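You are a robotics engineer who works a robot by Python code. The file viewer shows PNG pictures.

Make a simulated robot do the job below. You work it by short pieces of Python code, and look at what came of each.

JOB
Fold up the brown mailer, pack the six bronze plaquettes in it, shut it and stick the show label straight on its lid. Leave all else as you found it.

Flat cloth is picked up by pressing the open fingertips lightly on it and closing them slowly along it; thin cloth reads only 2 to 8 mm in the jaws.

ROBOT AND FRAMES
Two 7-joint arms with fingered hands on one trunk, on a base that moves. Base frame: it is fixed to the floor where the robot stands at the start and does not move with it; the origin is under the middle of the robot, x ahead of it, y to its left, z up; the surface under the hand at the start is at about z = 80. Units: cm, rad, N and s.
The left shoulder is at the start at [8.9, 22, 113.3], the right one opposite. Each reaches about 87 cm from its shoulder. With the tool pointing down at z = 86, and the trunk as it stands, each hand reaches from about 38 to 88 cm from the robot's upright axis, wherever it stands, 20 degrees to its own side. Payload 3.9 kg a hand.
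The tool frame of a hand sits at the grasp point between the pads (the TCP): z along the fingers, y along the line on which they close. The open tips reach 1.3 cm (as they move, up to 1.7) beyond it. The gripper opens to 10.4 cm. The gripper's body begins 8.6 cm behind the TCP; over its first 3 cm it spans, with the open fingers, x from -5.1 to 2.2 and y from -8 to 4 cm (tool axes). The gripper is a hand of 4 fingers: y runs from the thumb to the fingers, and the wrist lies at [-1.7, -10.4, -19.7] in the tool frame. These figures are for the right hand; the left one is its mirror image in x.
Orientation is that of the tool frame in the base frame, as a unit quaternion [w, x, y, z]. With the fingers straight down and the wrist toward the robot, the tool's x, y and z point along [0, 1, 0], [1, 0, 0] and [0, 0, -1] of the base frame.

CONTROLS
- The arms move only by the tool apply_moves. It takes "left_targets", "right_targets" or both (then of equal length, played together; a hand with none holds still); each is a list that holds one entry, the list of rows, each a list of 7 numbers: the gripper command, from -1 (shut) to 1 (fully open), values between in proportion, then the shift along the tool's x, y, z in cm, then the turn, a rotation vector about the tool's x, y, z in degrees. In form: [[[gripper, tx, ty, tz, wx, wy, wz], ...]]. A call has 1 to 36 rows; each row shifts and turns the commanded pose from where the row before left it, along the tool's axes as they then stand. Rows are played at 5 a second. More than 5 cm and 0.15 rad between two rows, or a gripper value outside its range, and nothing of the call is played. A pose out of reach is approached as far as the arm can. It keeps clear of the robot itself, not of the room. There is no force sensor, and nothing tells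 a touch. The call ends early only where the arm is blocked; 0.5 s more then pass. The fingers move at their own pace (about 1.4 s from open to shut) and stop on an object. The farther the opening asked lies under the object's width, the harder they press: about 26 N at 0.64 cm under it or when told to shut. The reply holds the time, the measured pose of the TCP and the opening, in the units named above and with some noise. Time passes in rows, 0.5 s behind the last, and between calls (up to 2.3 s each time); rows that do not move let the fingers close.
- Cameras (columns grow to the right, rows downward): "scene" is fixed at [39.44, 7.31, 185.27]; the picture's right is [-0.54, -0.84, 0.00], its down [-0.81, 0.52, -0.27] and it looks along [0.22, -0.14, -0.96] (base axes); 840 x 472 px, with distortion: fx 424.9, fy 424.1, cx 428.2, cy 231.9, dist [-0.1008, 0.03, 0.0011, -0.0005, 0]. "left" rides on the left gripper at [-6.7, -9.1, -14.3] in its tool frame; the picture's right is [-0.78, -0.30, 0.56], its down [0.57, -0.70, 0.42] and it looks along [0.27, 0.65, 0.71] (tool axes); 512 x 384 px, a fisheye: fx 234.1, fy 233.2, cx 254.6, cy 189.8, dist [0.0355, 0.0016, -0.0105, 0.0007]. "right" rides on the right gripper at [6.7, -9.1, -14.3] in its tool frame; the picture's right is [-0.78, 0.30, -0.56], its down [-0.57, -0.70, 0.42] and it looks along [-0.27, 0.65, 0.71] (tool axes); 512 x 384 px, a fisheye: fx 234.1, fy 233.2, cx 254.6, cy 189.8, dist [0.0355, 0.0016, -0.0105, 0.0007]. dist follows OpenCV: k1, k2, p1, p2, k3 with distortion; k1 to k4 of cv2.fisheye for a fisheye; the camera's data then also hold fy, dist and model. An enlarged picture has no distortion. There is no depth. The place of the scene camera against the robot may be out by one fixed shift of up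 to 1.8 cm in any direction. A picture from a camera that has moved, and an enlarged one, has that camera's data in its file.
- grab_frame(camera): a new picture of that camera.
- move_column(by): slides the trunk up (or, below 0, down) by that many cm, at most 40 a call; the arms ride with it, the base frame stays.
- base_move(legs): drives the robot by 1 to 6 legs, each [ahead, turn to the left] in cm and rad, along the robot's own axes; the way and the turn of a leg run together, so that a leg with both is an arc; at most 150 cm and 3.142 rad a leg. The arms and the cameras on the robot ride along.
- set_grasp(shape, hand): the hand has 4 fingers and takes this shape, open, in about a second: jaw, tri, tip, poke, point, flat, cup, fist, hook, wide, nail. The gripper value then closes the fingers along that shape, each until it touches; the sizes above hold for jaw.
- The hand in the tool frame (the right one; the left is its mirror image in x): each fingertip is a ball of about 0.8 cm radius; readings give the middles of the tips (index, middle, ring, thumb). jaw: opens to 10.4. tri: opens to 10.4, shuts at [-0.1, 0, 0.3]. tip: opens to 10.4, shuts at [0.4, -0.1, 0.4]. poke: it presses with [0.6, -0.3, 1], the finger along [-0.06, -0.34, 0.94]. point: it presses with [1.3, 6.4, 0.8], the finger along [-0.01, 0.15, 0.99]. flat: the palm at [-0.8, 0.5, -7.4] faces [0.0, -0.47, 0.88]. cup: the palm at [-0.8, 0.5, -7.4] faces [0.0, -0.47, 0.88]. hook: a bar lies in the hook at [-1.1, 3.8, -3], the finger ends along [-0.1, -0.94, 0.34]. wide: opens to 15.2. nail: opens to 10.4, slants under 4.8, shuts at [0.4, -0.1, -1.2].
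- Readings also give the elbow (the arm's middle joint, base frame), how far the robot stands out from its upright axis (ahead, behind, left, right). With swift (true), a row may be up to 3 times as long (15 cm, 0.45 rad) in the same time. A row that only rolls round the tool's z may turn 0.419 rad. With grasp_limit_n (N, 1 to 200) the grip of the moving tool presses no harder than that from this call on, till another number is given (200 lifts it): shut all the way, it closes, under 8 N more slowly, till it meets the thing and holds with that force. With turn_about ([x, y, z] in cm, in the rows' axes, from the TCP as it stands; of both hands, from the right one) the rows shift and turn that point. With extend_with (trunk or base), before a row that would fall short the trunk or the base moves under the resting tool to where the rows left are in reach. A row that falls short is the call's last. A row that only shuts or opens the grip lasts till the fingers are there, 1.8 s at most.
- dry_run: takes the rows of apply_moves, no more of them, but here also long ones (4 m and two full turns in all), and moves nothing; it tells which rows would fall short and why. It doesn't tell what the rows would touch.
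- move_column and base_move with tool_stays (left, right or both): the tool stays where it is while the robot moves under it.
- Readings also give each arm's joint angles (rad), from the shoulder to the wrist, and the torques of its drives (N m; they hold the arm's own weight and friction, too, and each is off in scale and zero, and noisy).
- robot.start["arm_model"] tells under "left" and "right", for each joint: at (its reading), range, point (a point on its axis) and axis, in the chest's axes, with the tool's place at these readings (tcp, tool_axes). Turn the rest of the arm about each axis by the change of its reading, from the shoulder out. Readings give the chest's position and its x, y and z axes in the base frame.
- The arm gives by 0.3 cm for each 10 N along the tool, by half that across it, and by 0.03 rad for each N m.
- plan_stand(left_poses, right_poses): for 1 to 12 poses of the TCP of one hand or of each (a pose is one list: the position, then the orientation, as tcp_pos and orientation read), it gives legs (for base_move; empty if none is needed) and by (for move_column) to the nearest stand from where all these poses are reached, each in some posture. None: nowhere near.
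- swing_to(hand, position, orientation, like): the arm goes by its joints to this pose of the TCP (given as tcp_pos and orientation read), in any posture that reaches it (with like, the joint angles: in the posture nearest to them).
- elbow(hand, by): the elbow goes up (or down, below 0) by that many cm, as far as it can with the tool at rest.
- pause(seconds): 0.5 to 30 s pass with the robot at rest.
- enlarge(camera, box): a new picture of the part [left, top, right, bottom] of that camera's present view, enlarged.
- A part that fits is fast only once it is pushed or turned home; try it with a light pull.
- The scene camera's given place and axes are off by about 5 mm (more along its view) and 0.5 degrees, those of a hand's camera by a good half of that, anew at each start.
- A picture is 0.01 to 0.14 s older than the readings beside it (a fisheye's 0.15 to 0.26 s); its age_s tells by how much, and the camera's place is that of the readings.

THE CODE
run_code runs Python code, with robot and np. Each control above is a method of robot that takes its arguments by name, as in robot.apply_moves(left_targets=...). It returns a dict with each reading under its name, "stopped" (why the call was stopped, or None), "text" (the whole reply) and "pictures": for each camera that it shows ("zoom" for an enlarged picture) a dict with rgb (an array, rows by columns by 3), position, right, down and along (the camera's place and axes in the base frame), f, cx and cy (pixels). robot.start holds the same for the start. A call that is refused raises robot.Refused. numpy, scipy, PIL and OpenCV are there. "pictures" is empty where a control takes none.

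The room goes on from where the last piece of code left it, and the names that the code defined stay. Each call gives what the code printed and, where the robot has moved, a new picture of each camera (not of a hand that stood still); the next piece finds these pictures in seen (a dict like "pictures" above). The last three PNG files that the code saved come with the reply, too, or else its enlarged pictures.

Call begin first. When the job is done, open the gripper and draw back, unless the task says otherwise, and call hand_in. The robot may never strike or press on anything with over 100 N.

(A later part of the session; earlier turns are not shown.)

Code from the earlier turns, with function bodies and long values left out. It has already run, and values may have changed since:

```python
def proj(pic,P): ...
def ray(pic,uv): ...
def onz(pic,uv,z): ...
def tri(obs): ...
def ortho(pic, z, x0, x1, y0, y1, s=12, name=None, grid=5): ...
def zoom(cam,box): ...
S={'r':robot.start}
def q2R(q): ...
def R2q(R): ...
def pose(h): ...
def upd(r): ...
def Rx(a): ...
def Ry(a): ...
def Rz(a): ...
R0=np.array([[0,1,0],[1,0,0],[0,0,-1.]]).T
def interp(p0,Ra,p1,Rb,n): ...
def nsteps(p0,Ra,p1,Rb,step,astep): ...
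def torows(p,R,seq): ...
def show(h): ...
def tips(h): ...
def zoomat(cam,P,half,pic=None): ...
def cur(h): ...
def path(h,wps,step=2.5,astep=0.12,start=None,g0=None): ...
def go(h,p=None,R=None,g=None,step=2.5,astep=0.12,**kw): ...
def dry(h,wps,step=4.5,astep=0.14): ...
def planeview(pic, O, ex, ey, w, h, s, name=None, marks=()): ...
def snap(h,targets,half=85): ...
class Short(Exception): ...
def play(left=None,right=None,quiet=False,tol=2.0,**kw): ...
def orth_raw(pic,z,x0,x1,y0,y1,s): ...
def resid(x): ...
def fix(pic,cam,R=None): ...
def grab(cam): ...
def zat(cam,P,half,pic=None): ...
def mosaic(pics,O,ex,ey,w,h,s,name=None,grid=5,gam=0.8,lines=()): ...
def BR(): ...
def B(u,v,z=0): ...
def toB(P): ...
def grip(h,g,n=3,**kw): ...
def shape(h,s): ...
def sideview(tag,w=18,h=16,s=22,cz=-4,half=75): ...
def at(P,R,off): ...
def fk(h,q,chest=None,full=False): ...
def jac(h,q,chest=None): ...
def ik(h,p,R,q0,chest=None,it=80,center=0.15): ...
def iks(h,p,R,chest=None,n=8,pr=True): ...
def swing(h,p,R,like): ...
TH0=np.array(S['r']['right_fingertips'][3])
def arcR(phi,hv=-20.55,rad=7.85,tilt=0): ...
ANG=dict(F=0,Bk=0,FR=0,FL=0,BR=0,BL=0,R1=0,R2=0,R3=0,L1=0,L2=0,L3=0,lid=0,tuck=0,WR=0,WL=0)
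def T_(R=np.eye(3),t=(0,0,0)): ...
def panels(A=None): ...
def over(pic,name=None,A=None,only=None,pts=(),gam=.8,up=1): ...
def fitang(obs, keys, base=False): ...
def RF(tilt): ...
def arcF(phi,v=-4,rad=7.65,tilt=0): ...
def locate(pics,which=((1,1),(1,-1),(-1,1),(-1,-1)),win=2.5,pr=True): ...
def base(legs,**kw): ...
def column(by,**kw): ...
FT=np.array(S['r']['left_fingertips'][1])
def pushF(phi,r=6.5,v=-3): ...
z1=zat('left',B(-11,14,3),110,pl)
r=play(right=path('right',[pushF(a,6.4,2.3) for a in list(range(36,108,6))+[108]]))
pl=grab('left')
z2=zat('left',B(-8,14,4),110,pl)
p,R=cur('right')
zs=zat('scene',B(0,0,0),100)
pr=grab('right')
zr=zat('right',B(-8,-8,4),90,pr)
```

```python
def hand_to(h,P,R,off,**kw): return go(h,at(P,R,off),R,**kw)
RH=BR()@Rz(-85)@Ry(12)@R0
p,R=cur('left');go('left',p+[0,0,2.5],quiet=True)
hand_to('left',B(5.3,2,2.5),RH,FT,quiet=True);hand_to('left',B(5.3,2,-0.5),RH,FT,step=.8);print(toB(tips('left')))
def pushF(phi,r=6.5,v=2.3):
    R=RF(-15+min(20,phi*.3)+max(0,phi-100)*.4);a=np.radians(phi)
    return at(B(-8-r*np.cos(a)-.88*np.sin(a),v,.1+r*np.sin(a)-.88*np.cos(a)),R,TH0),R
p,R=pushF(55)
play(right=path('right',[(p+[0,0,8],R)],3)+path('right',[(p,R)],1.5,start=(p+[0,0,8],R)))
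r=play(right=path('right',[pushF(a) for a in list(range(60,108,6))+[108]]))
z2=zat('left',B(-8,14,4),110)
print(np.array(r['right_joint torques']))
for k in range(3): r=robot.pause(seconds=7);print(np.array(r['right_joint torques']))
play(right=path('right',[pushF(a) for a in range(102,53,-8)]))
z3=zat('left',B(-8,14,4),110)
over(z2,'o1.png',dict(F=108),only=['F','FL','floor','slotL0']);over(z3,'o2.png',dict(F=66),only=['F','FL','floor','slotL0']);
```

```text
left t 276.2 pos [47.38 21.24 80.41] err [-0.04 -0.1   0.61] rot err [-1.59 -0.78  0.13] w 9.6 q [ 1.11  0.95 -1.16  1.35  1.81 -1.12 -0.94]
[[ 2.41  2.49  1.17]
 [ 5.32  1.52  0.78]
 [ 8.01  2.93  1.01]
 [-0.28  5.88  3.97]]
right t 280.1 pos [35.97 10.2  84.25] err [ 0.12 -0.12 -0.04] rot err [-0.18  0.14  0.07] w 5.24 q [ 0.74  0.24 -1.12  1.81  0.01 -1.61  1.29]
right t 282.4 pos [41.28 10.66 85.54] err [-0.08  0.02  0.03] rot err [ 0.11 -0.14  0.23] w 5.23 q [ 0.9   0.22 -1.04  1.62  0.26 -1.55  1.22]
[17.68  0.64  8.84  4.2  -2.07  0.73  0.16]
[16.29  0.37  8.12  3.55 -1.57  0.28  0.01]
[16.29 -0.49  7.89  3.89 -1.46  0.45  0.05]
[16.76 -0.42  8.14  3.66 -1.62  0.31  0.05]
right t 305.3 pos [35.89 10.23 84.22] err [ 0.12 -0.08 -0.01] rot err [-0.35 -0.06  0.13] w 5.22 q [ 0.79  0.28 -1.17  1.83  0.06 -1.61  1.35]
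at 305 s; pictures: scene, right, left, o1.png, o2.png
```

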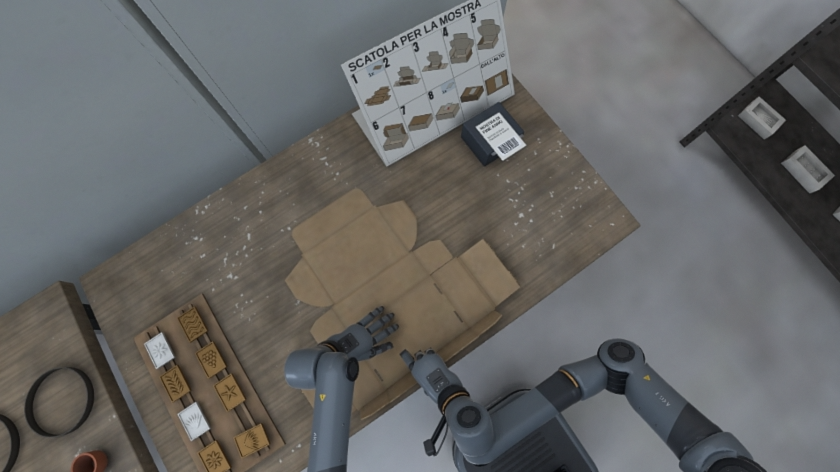

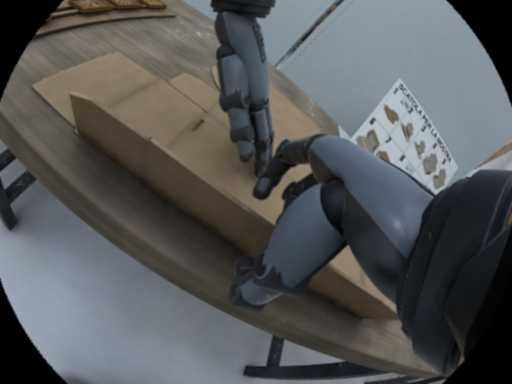

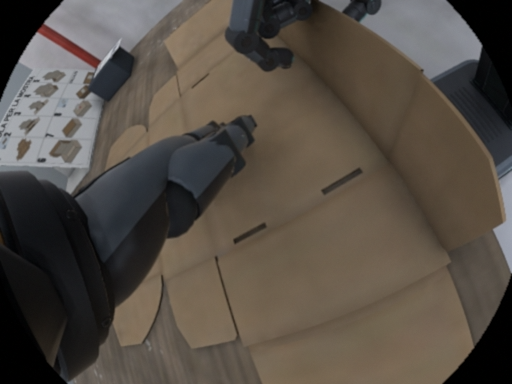

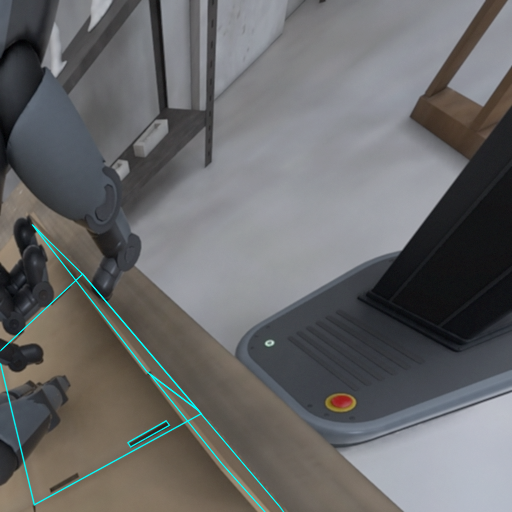

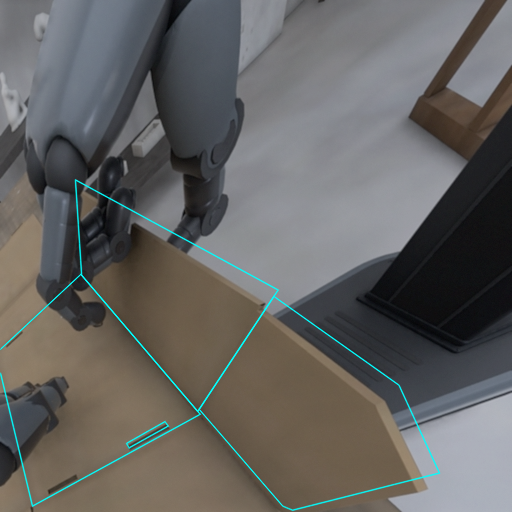

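```python
fitang([(z2,(148,372),'F',(7.78,-12.07))],['F']);fitang([(z3,(263,305),'F',(7.78,-12.07))],['F'])
def pushF(phi,r=6.5,v=2.3):
    R=RF(-15+min(20,phi*.3)+max(0,phi-100)*.1);a=np.radians(phi)
    return at(B(-8-r*np.cos(a)-.88*np.sin(a),v,.1+r*np.sin(a)-.88*np.cos(a)),R,TH0),R
r=play(right=path('right',[pushF(a) for a in range(60,127,6)]))
z2=zat('left',B(-8,14,4),110)
robot.pause(seconds=8)
play(right=path('right',[pushF(a) for a in range(120,63,-8)]))
robot.pause(seconds=3)
z3=zat('left',B(-8,14,4),110)
over(z2,'o1.png',dict(F=126),only=['F','FL','floor','slotL0']);over(z3,'o2.png',dict(F=85),only=['F','FL','floor','slotL0']);
```

```text
{'F': 107.8} res [0.04] 
{'F': 71.0} res [0.35] 
right t 308.2 pos [43.19 10.7  84.95] err [-0.12 -0.05  0.08] rot err [ 0.02 -0.11 -0.17] w 5.22 q [ 0.92  0.2  -1.03  1.54  0.26 -1.5   1.21]
right t 318.3 pos [36.71 10.39 85.23] err [0.09 0.03 0.47] rot err [ 0.25 -0.6   0.01] w 5.16 q [ 0.81  0.26 -1.11  1.8   0.12 -1.62  1.31]
at 321 s; pictures: scene, right, o1.png, o2.png
```

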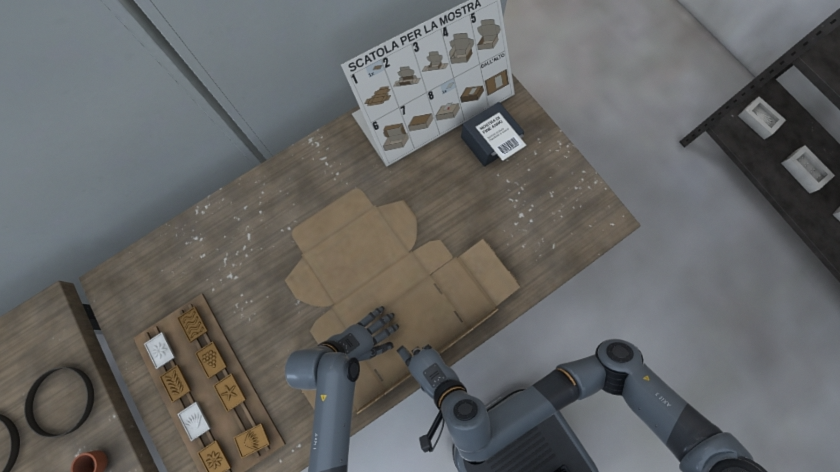

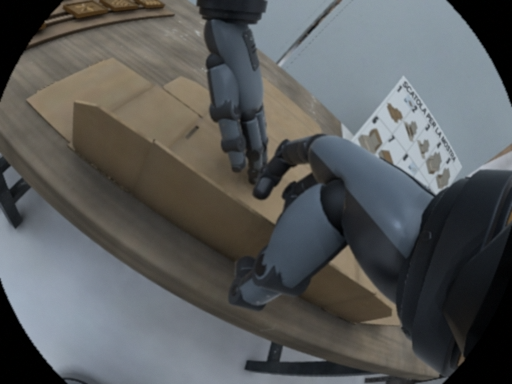

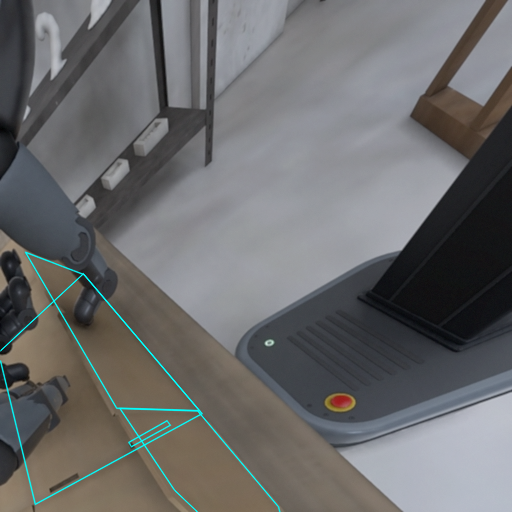

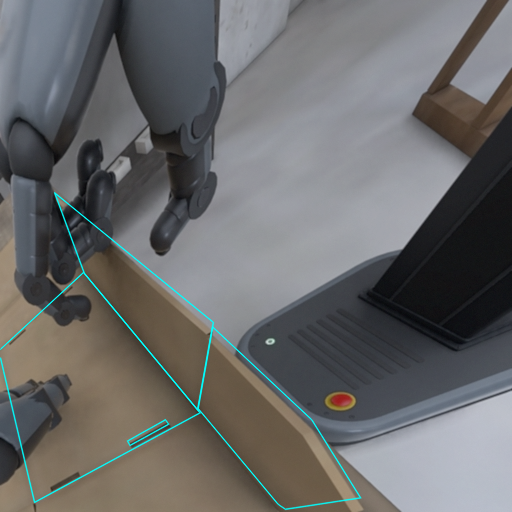

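```python
p,R=cur('right')
play(right=path('right',[(p+BR()@[0.5,0,3],R),(p+BR()@[1,0,7],R),(B(-6,-28,16),Rz(45)@R0)],2))
robot.pause(seconds=3)
zs=zat('scene',B(0,0,0),100);locate([zs],win=1.2);over(zs,'o1.png',dict(F=88))
z3=zat('left',B(-8,14,4),110);over(z3,'o2.png',dict(F=88),only=['F','FL','floor','slotL0']);
```

```text
right t 326.1 pos [ 40.58 -19.74  95.95] err [ 0.1  -0.01 -0.05] rot err [ 0.06 -0.15 -0.28] w 5.16 q [ 0.54  0.95 -0.26  2.06  1.23 -1.42  0.02]
moved [-0.1   0.09] -0.02 res [0.02 0.03 0.02] {'O': array([44.74,  8.66, 80.  ]), 'th': np.float64(3.3154906309360896)}
at 329 s; pictures: scene, right, o1.png, o2.png
```

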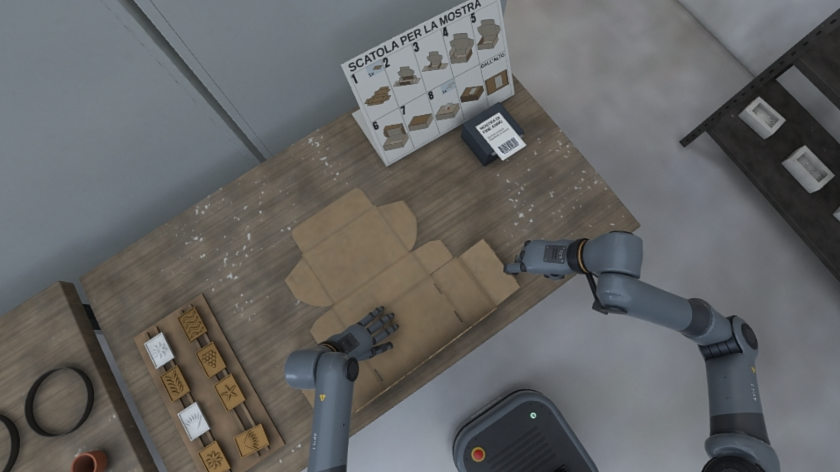

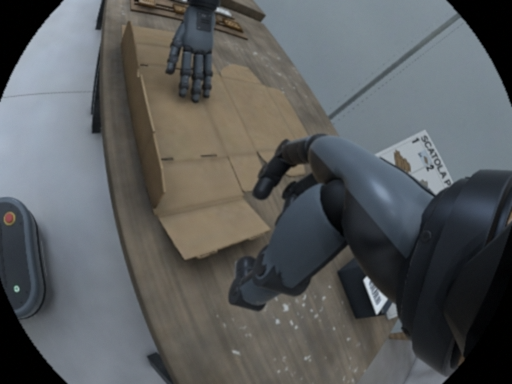

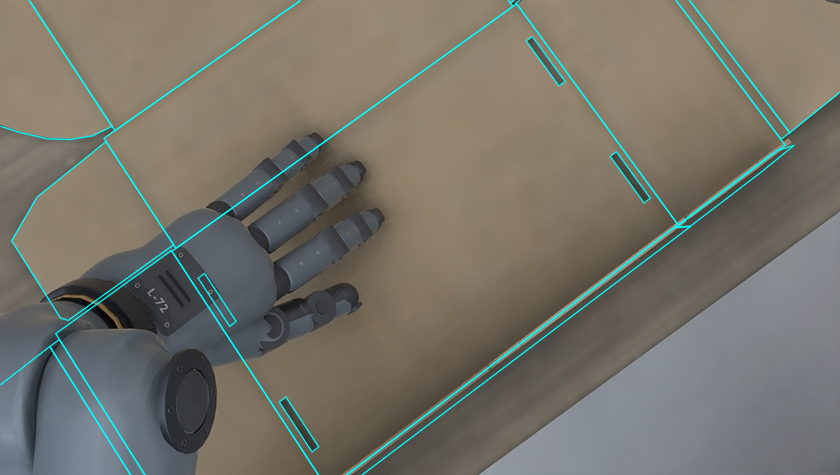

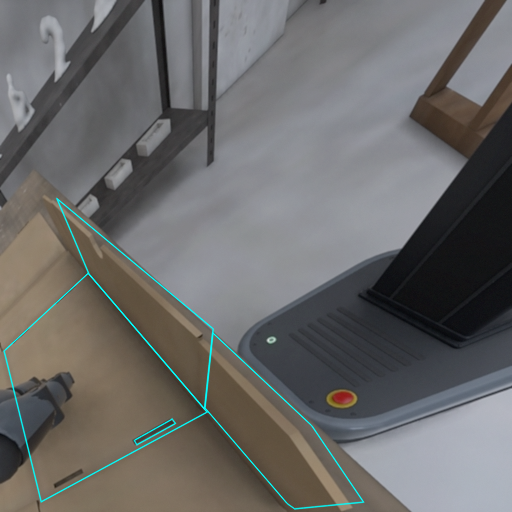

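```python
ANG['F']=91
p,R=cur('left');play(left=path('left',[(p+[0,0,3],R),(B(2,22,16),BR()@Rz(-90)@R0)]))
shape('left','nail');grip('left',0.0);shape('right','flat');grip('right',1)
print(S['r']['left_fingertips'],S['r']['right_fingertips'])
TL0=np.array(S['r']['left_fingertips'][3]);FTR=np.array(S['r']['right_fingertips'][1])
RHr=BR()@Rz(90)@Ry(12)@R0
RnL=BR()@Rx(-10)@Rz(-90)@R0
play(right=path('right',[(at(B(0.5,-4,12),RHr,FTR),RHr),(at(B(0.5,-2,3),RHr,FTR),RHr)]),left=path('left',[(at(B(0,30.2,4),RnL,TL0),RnL)]))
zs=zat('scene',B(0,5,0),110);locate([zs],win=1.2)
hand_to('right',B(0.5,-2,-0.5),RHr,FTR,step=.8);print(toB(tips('right')))
hand_to('left',B(0,30.2,1.3),RnL,TL0,step=1)
for z in [1.1,.9,.7]:
    r=hand_to('left',B(0,30.2,z),RnL,TL0,quiet=True);print(z,toB(tips('left')[3]),np.array(r['left_joint torques']))
zl=zat('left',B(0,28.5,0),70);over(zl,'o1.png',only=['L3']);
```

```text
left t 331.4 pos [45.32 30.52 96.22] err [-0.14 -0.21  0.22] rot err [-0.11 -0.12 -0.11] w 9.6 q [ 1.18  1.23 -0.95  1.32  2.15 -1.45 -1.18]
[[-0.98, 3.33, -0.91], [1.06, -0.24, -4.5], [3.01, -0.77, -5.34], [0.02, -3.5, -0.94]] [[1.55, 9.58, -2.38], [-1.09, 10.58, -1.88], [-3.91, 9.71, -2.47], [4.17, 5.54, -4.67]]
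left t 339.8 pos [43.2  34.94 83.66] err [ 0.02 -0.26 -0.02] rot err [ 0.25 -0.06 -0.09] w 5.21 q [ 0.93  1.18 -0.92  1.13  2.28 -1.39 -1.53]
right t 339.8 pos [44.99 -4.22 83.35] err [ 0.1  -0.12 -0.01] rot err [-0.18  0.31 -0.35] w 9.59 q [ 0.97  0.49 -0.75  1.39  1.32 -1.48 -0.77]
moved [-0.14  0.35] -0.34 res [0.03 0.03] {'O': array([44.58,  9.  , 80.  ]), 'th': np.float64(2.9764663064846344)}
right t 341.3 pos [44.81 -3.89 80.29] err [ 0.1  -0.13  0.43] rot err [ 1.91 -0.19 -0.18] w 9.59 q [ 0.93  0.47 -0.76  1.36  1.3  -1.42 -0.82]
[[-2.01 -3.04  0.94]
 [ 0.67 -1.72  0.74]
 [ 3.44 -2.88  1.04]
 [-4.59 -6.63  3.96]]
left t 343.1 pos [43.2  35.41 81.03] err [ 0.   -0.14  0.05] rot err [ 0.25 -0.17 -0.08] w 5.21 q [ 0.9   1.13 -0.91  1.06  2.26 -1.39 -1.58]
1.1 [-0.09 30.04  1.16] [16.97 16.4   8.65  2.44  0.42 -0.23  0.21]
0.9 [-0.14 29.98  1.01] [17.   15.91  8.17  2.56  0.38 -0.1   0.33]
0.7 [-0.09 29.9   0.79] [16.67 15.09  7.61  2.83  0.38 -0.11  0.35]
at 345 s; pictures: scene, right, left, o1.png
```

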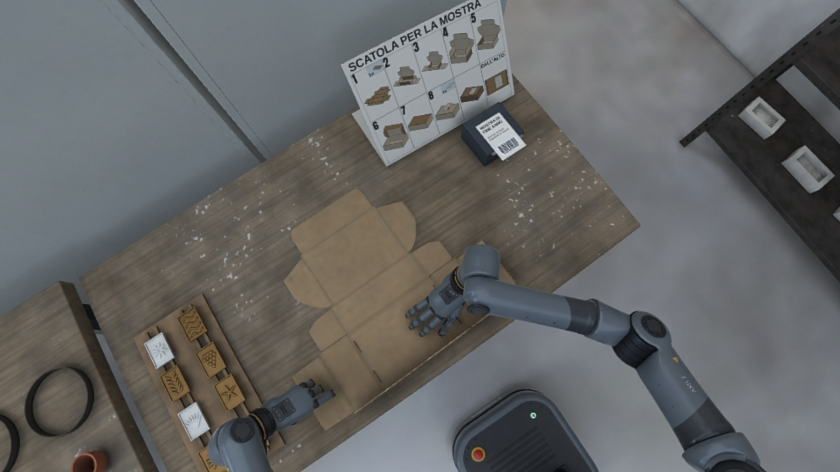

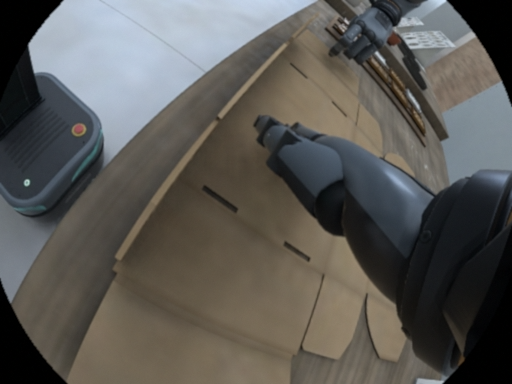

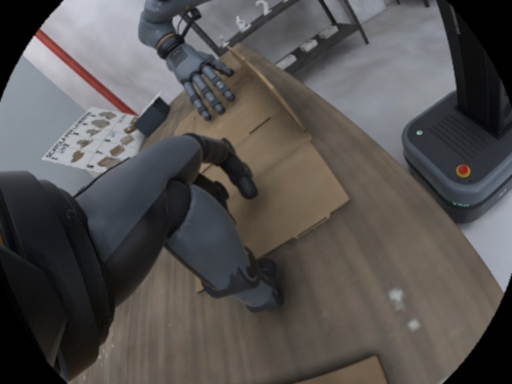

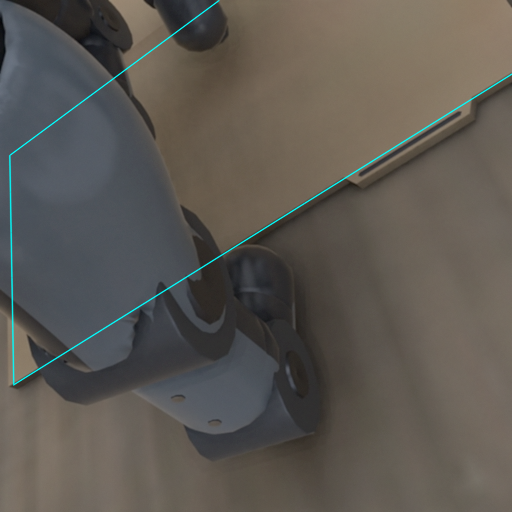

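```python
for v in [29.5,29.1,28.8,28.55]:
    r=hand_to('left',B(0,v,0.62),RnL,TL0,step=0.3,quiet=True);print(v,toB(tips('left')[3]),np.array(r['left_joint torques']))
def arcL(phi,hv=20.55,rad=7.7,tilt=0):
    R=BR()@Rx(-10+tilt)@Rz(-90)@R0
    e=np.array([0,hv+rad*np.cos(np.radians(phi)),0.1+rad*np.sin(np.radians(phi))])+Rx(tilt)@np.array([0,0.5,0.65])
    return at(B(*e),R,TL0),R
r=play(left=path('left',[arcL(phi,rad=7.6,tilt=max(0,phi-10)*0.4) for phi in range(3,22,3)]));print(toB(tips('left')[3]),np.array(r['left_joint torques']))
zr=zat('right',B(0,27,1),45)
```

```text
29.5 [-0.1  29.24  0.78] [16.06 14.03  7.43  2.4   0.38 -0.16  0.23]
29.1 [-0.26 28.97  0.76] [16.95 11.76  8.05  3.47  0.62  0.03  0.33]
28.8 [-0.19 29.04  1.03] [17.33 10.1   7.91  4.9   1.26 -0.04  0.35]
28.55 [-0.26 28.98  0.85] [16.94  7.77  8.06  5.76  1.69  0.08  0.33]
left t 350.7 pos [43.12 33.64 82.94] err [-0.16  0.16  0.02] rot err [ 0.45 -0.29  0.14] w 5.14 q [ 0.93  1.18 -0.95  1.22  2.2  -1.32 -1.45]
[-0.2  28.16  3.72] [17.99  6.69  8.99  5.52  1.7   0.46  0.35]
at 351 s; pictures: scene, left, 415_zoom.png
```

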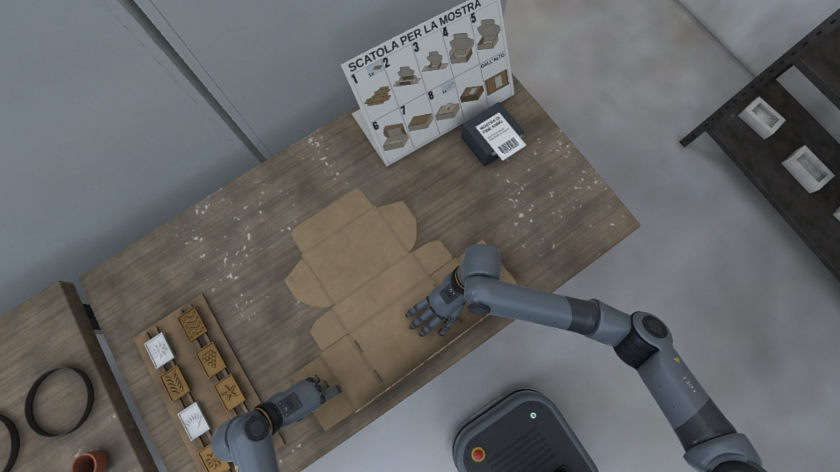

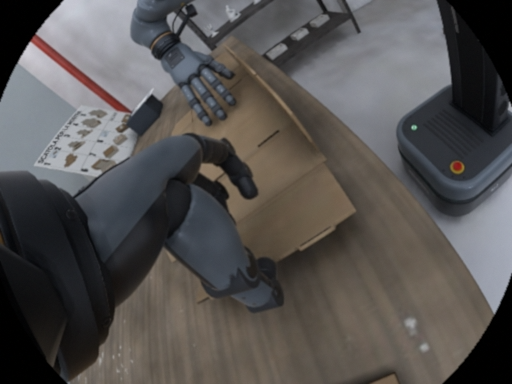

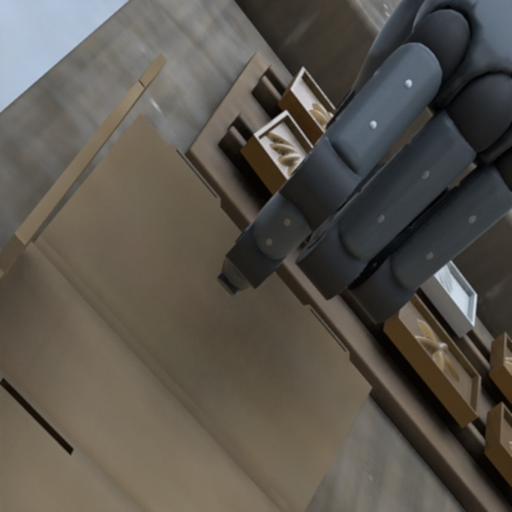

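```python
r=play(left=path('left',[arcL(phi,rad=7.7,tilt=max(0,phi-10)*0.4) for phi in range(24,80,4)]))
robot.pause(seconds=3)
p,R=cur('left')
r=play(left=path('left',[(p+BR()@[0,1.5,2],R),(p+BR()@[0,9,5],RnL)],1))
robot.pause(seconds=1)
zl=zat('left',B(0,22,2),90)
zs=zat('scene',B(0,18,0),80)
```

```text
left t 354.0 pos [43.48 28.24 86.72] err [-0.06 -0.21  0.23] rot err [ 0.29 -0.3  -0.01] w 5.17 q [ 1.16  1.2  -1.16  1.55  1.86 -1.27 -0.99]
left t 359.8 pos [42.91 37.25 91.54] err [-0.17 -0.19  0.05] rot err [ 0.25 -0.28 -0.07] w 5.19 q [ 1.01  1.27 -0.89  1.15  2.33 -1.5  -1.46]
at 361 s; pictures: scene, left, 422_zoom.png, 424_zoom.png
```

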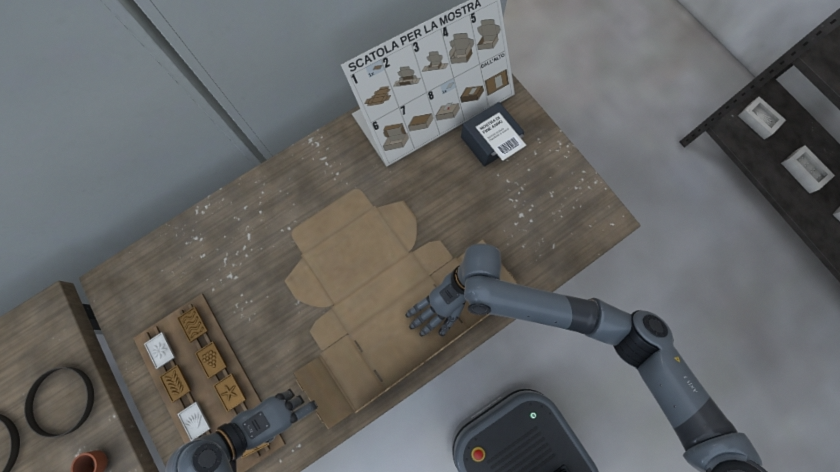

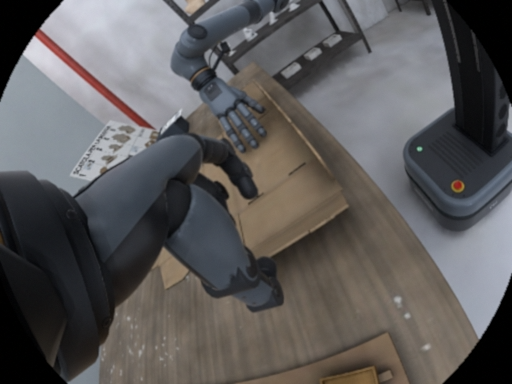

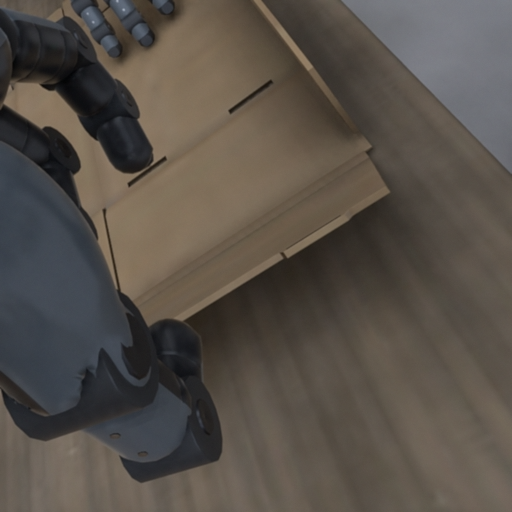

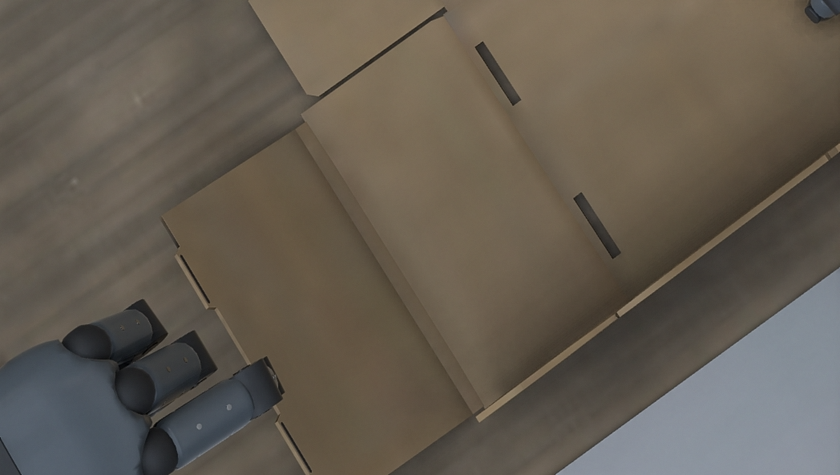

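```python
fitang([(zl,(389,191),'L3',(7.65,7.35)),(zs,(162,217),'L3',(7.65,-7.35))],['L3']);ANG['L2']=ANG['L3']/2;fitang([(zl,(389,191),'L3',(7.65,7.35)),(zs,(162,217),'L3',(7.65,-7.35))],['L3'])
p,R=cur('right')
play(right=path('right',[(p+[0,0,3],R),(p+[0,0,12],R),([36,-14,100],Rz(40)@R0)],2),left=path('left',[([36,36,100],Rz(-20)@R0)]))
base([[20,0]])
zs=zat('scene',B(5,0,0),110);locate([zs],win=1.5)
IL0=np.array(S['r']['left_fingertips'][0]);print(IL0)
RI=BR()@Ry(12)@R0
iks('left',at(B(40,7,1),RI,IL0),RI)
RHr=BR()@Rz(50)@Ry(12)@R0
iks('right',at(B(28,6,1),RHr,FTR),RHr)
dry('left',[(at(B(40,7,8),RI,IL0),RI),(at(B(40,7,.7),RI,IL0),RI)])
dry('right',[(at(B(28,6,8),RHr,FTR),RHr),(at(B(28,6,0),RHr,FTR),RHr)])
```

```text
{'L3': 42.8} res [0.25 0.24] 
{'L3': 20.3} res [0.26 0.33] 
left t 364.9 pos [ 35.78  35.8  100.03] err [-0.22 -0.2   0.03] rot err [ 0.01 -0.41 -0.2 ] w 5.19 q [ 0.89  2.02 -0.88  2.2   1.79 -0.73  0.2 ]
right t 364.9 pos [ 36.   -13.95  99.82] err [ 0.    0.05 -0.18] rot err [-0.16  0.2   0.05] w 9.59 q [ 0.61  0.93 -0.3   2.27  1.15 -1.53  0.34]
base [4.25, -0.03, -0.001] None []
moved [ 0.05 -0.36] 0.24 res [0.02 0.03 0.01] {'O': array([44.64,  8.64, 80.  ]), 'th': np.float64(3.2122031287146813)}
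[-0.98  3.33 -0.91]
left [ 1.19  0.49 -1.05  0.77  1.02 -1.08  0.6 ] margin 0.73 elbow [ 40.23  27.33 105.74]
left [ 1.46 -0.13  1.86  0.8   1.89  0.98  2.69] margin 0.27 elbow [ 40.21  13.9  107.86]
left [ 1.35  0.46 -1.42  0.28 -1.5   0.94 -3.  ] margin 0.00 elbow [ 41.36  25.26 109.07]
right [ 1.24  0.42 -1.25  1.35  1.2  -1.06  0.26] margin 0.82 elbow [ 40.6  -25.01 105.9 ]
right [ 1.39  0.42 -1.42  0.95 -1.52  0.92  2.98] margin 0.02 elbow [ 41.58 -23.75 109.75]
left every row is in reach
left fingertips at the last pose, as now bent (base frame): [[84.3, 17.9, 80.6], [81.4, 19.8, 84.9], [81.1, 21.7, 85.8], [77.7, 18.5, 82.1]]
right every row is in reach
right fingertips at the last pose, as now bent (base frame): [[69.6, 17.1, 80.7], [72.3, 16.3, 80.0], [74.1, 14.0, 80.7], [65.5, 15.9, 83.8]]
at 367 s; pictures: scene, right, left, 429_zoom.png
```

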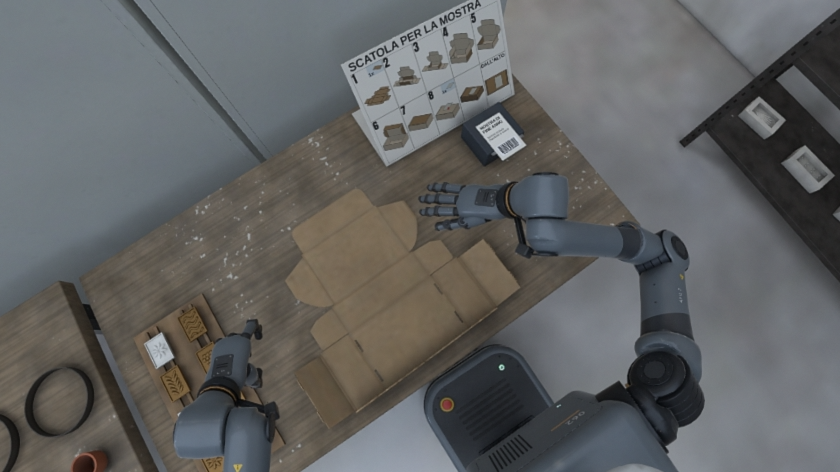

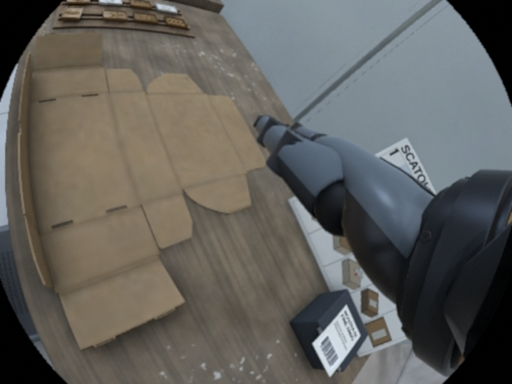

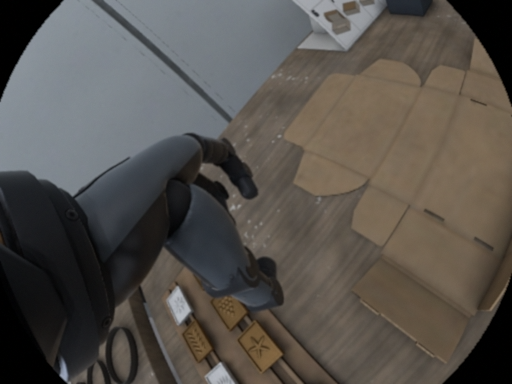

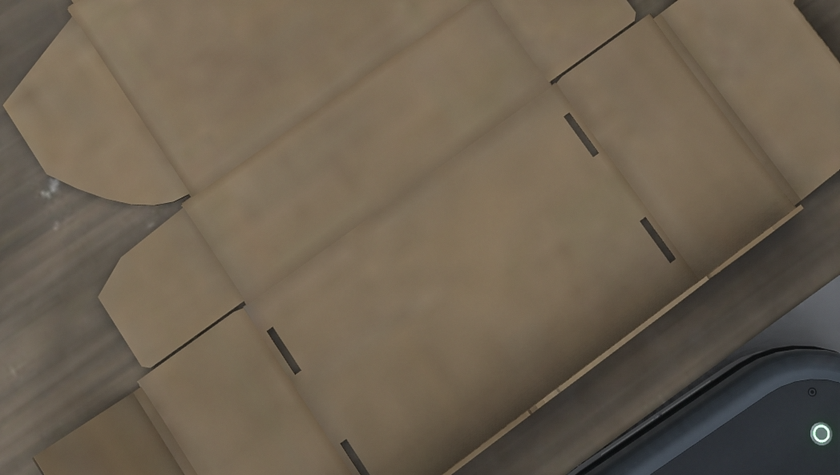

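```python
play(right=path('right',[(at(B(27.5,4.5,10),RHr,FTR),RHr),(at(B(27.5,4.5,3),RHr,FTR),RHr)]))
hand_to('right',B(27.5,4.5,-0.5),RHr,FTR,step=.8);print(toB(tips('right')))
play(left=path('left',[(at(B(38,14,14),RI,IL0),RI),(at(B(40.2,6,8),RI,IL0),RI),(at(B(40.2,6,3),RI,IL0),RI)]))
IL0=np.array(S['r']['left_fingertips'][0])
hand_to('left',B(40.2,6,1.3),RI,IL0,step=1)
for z in [1.1,.9,.7,.55]:
    r=hand_to('left',B(40.2,6,z),RI,IL0,quiet=True);print(z,toB(tips('left')[0]),np.array(r['left_joint torques']))
zl=zat('left',B(38.5,5,0),45);over(zl,'o1.png',only=['tuck']);
```

```text
right t 370.2 pos [64.63  6.94 83.21] err [ 0.09  0.22 -0.15] rot err [-0.12 -0.07  0.11] w 9.59 q [ 1.03  0.33 -0.92  1.41  0.95 -1.31  0.15]
right t 371.6 pos [64.65  6.91 80.42] err [0.11 0.19 0.56] rot err [ 1.15 -1.34  0.07] w 9.59 q [ 0.98  0.32 -0.95  1.38  0.91 -1.22  0.13]
[[24.84  5.82  1.08]
 [27.94  5.08  0.91]
 [29.29  2.31  1.15]
 [20.73  4.63  4.06]]
left t 376.4 pos [81.16 17.68 82.58] err [ 0.21  0.02 -0.22] rot err [0.02 0.02 0.05] w 5.19 q [ 1.27  0.49 -1.19  0.75  1.15 -1.06  0.62]
left t 377.3 pos [81.17 17.88 80.88] err [ 0.22  0.22 -0.22] rot err [0.02 0.02 0.05] w 5.19 q [ 1.26  0.47 -1.19  0.71  1.15 -1.03  0.61]
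1.1 [40.47  6.11  0.95] [22.2   9.82  5.9   2.72 -0.75  0.56  0.28]
0.9 [40.4   6.05  0.77] [21.71  8.73  4.97  2.28 -0.64  0.41  0.22]
0.7 [40.43  6.05  0.73] [20.05  8.8   4.82  2.62 -0.54 -0.08  0.21]
0.55 [40.44  6.05  0.75] [18.48  8.3   4.21  2.75 -0.35 -0.07  0.24]
at 380 s; pictures: scene, right, left, o1.png
```

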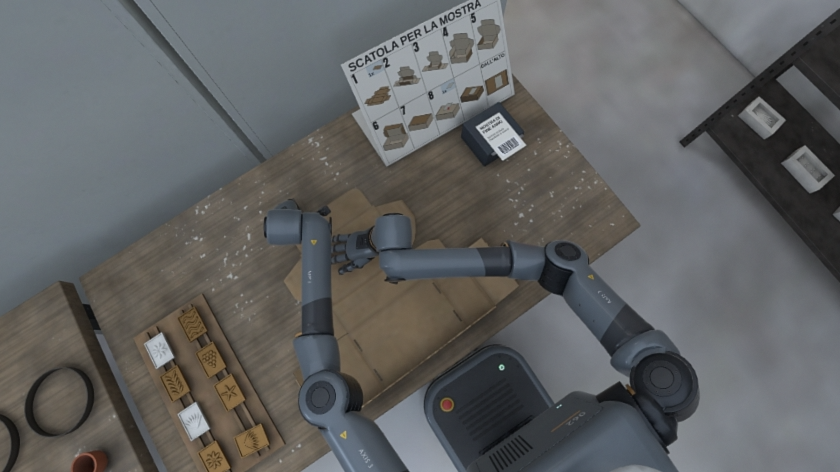

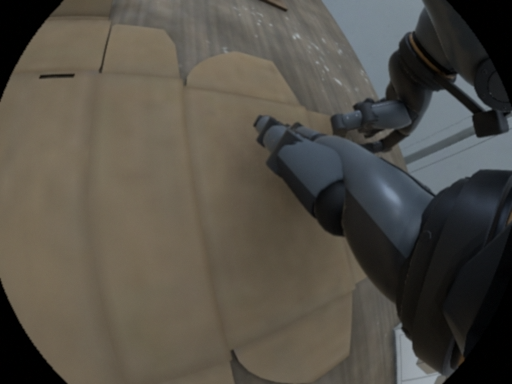

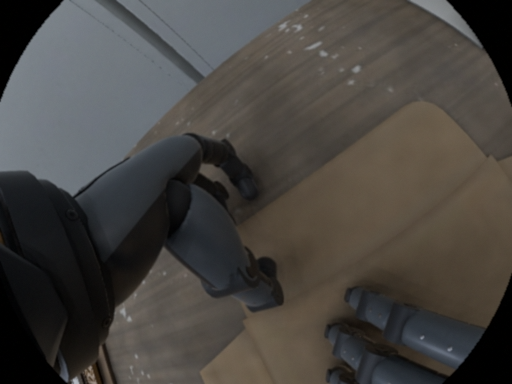

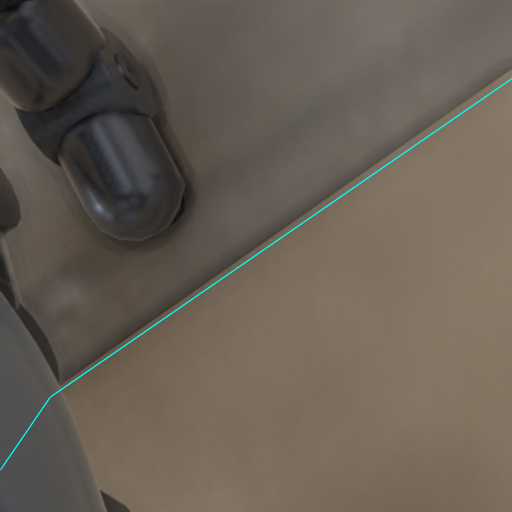

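```python
for u in [39.5,39.1,38.8,38.55,38.3]:
    r=hand_to('left',B(u,6,0.75),RI,IL0,step=0.3,quiet=True);print(u,toB(tips('left')[0]),np.array(r['left_joint torques']))
z0=zat('left',B(38.5,5,0),45)
def arcT(phi,hu=31.45,rad=6.5,tilt=0):
    R=BR()@Ry(12-tilt)@R0
    e=np.array([hu+rad*np.cos(np.radians(phi)),6,0.1+rad*np.sin(np.radians(phi))])+Ry(-tilt)@np.array([0.4,0,0.65])
    return at(B(*e),R,IL0),R
r=play(left=path('left',[arcT(phi,tilt=max(0,phi-10)*0.4) for phi in range(3,22,3)]));print(toB(tips('left')[0]),np.array(r['left_joint torques']))
zl=zat('left',B(37.5,5,2),70)
```

```text
39.5 [39.81  6.01  0.63] [19.73  8.04  5.68  2.16 -0.38 -0.14  0.15]
39.1 [39.34  6.01  0.72] [19.64  9.37  5.73  2.66 -0.41 -0.36  0.15]
38.8 [39.19  6.    0.72] [19.55  7.63  6.08  2.65 -0.24 -0.17  0.12]
38.55 [39.11  5.93  0.81] [18.19  6.96  5.64  3.62 -0.04 -0.47  0.16]
38.3 [38.95  5.95  0.94] [17.79  8.    5.33  3.19  0.07 -1.16 -0.05]
left t 385.7 pos [79.07 17.63 82.55] err [ 0.42  0.1  -0.1 ] rot err [0.14 0.11 0.19] w 5.22 q [ 1.18  0.68 -1.2   1.12  1.   -1.04  0.84]
[38.24  6.08  3.02] [19.04  8.07  6.81  4.75  0.05 -0.85 -0.04]
at 386 s; pictures: scene, left, 450_zoom.png, 453_zoom.png
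```

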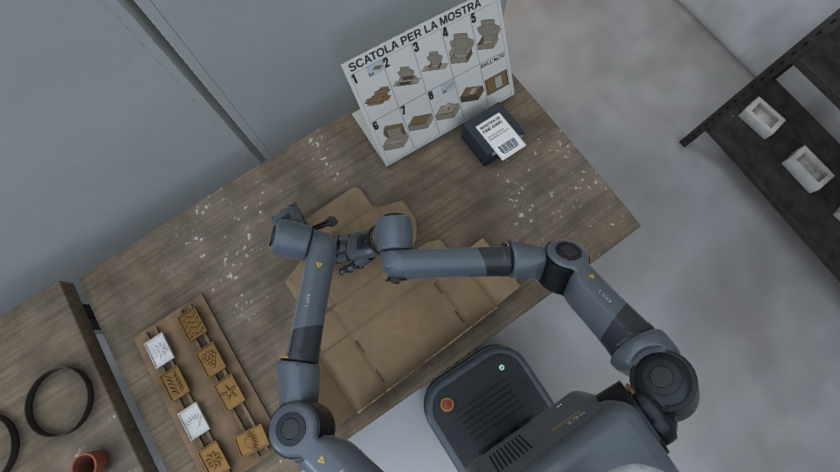

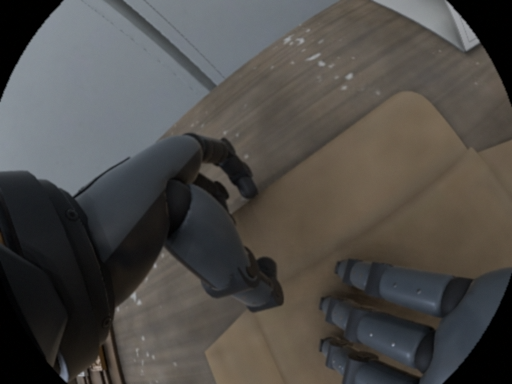

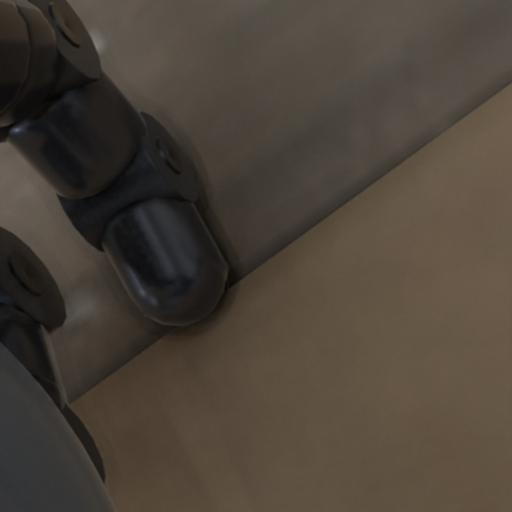

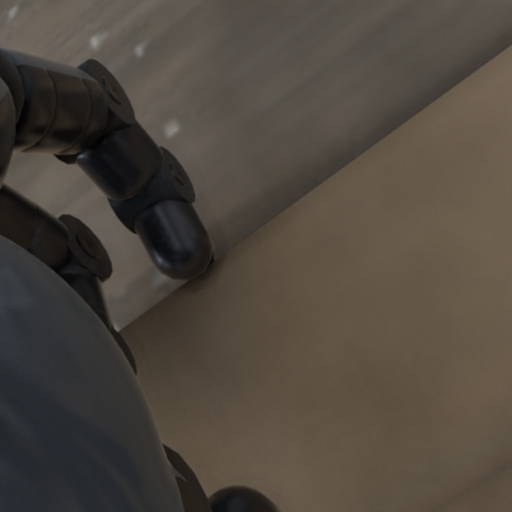

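```python
r=play(left=path('left',[arcT(phi,rad=6.55,tilt=max(0,phi-10)*0.33) for phi in range(24,82,4)]));print(toB(tips('left')[0]),np.array(r['left_joint torques']))
z0=zat('left',B(33,3,5),90)
robot.pause(seconds=2)
p,R=cur('left')
r=play(left=path('left',[(p+BR()@[1,0,2],R),(p+BR()@[1,0,7],R),(B(26,16,16),BR()@R0)],1.5))
zs=zat('scene',B(32,0,2),80)
zl=zat('left',B(35,0,3),90)
```

```text
left t 389.9 pos [73.91 17.44 85.8 ] err [0.1  0.18 0.03] rot err [-0.02  0.22  0.29] w 5.23 q [ 0.97  0.97 -1.19  1.69  0.49 -0.99  1.29]
[32.76  6.19  7.32] [17.51  9.17 10.23  3.16 -0.85  0.3   0.26]
left t 395.2 pos [69.97 26.21 95.8 ] err [ 0.26  0.14 -0.2 ] rot err [ 0.08 -0.08  0.19] w 5.23 q [ 1.07  1.28 -1.02  1.85  1.03 -1.14  0.97]
at 395 s; pictures: scene, left, 457_zoom.png, 461_zoom.png, 463_zoom.png
```

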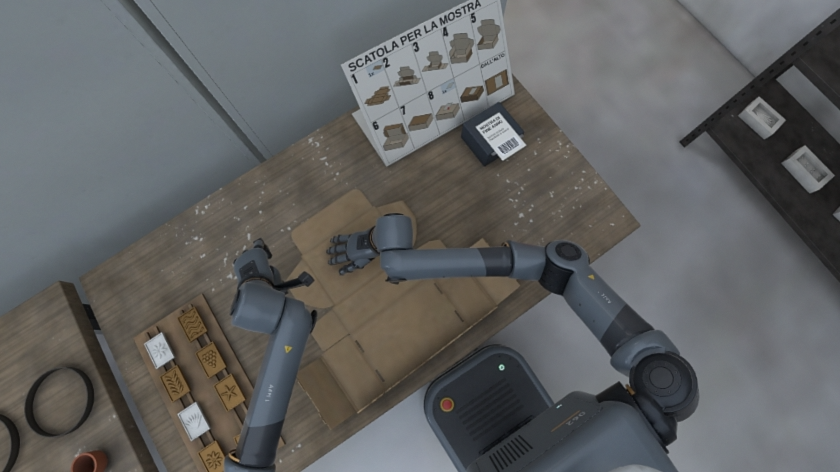

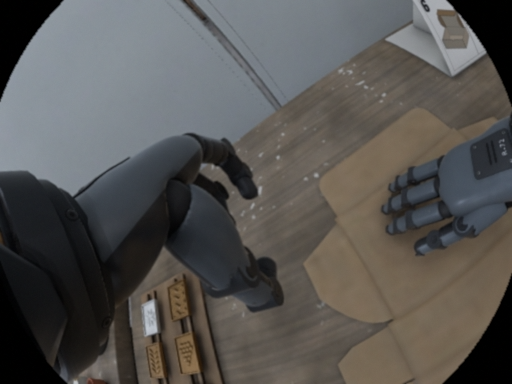

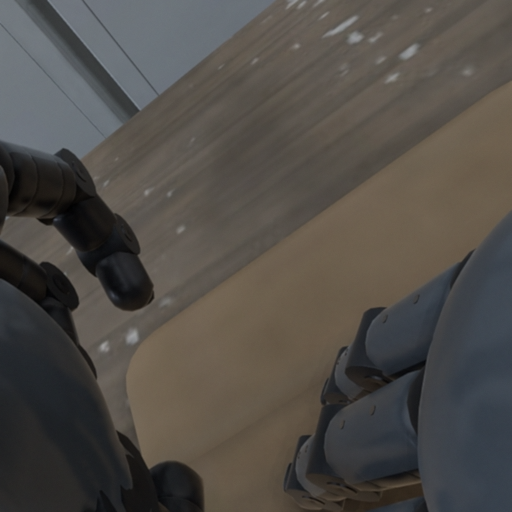

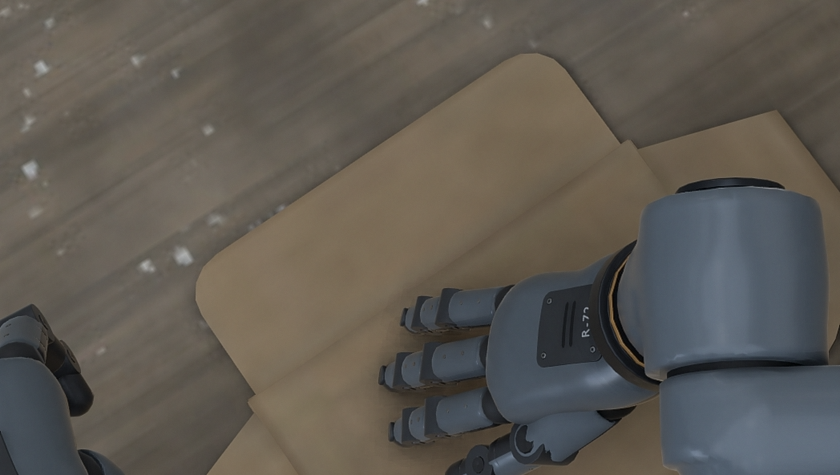

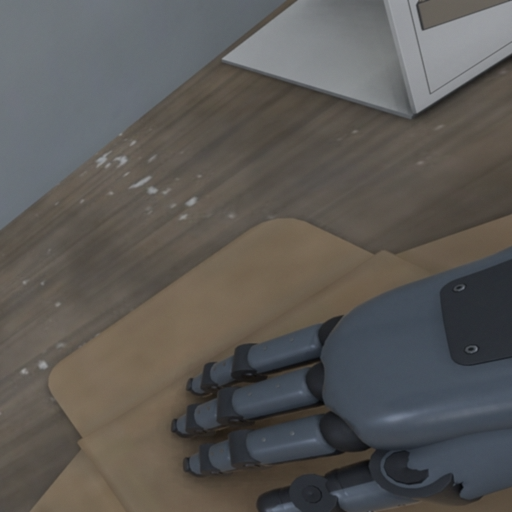

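```python
zf=zat('scene',B(5,0,0),110);locate([zf],win=1.5)
for k,(u,v) in {'lid corner R':((383,250),(631,140)),'lid corner L':((79,441),(247,401))}.items():
    p,res=tri([(zl,u),(zs,v)]);print(k,toB(p),res)
over(zs,'o1.png',only=['tuck','lid']);over(zl,'o2.png',only=['tuck','lid']);
zr=zat('right',B(37,3,0),60);over(zr,'o3.png',only=['tuck','lid']);
```

```text
moved [-0.05 -0.13] 0.73 res [0. 0. 0.] {'O': array([44.6 ,  8.51, 80.  ]), 'th': np.float64(3.939746378208229)}
lid corner R [ 31.25 -11.33  -0.22] [0.01 0.01]
lid corner L [31.5  11.38 -0.7 ] [0.05 0.05]
at 395 s; pictures: o1.png, o2.png, o3.png
```

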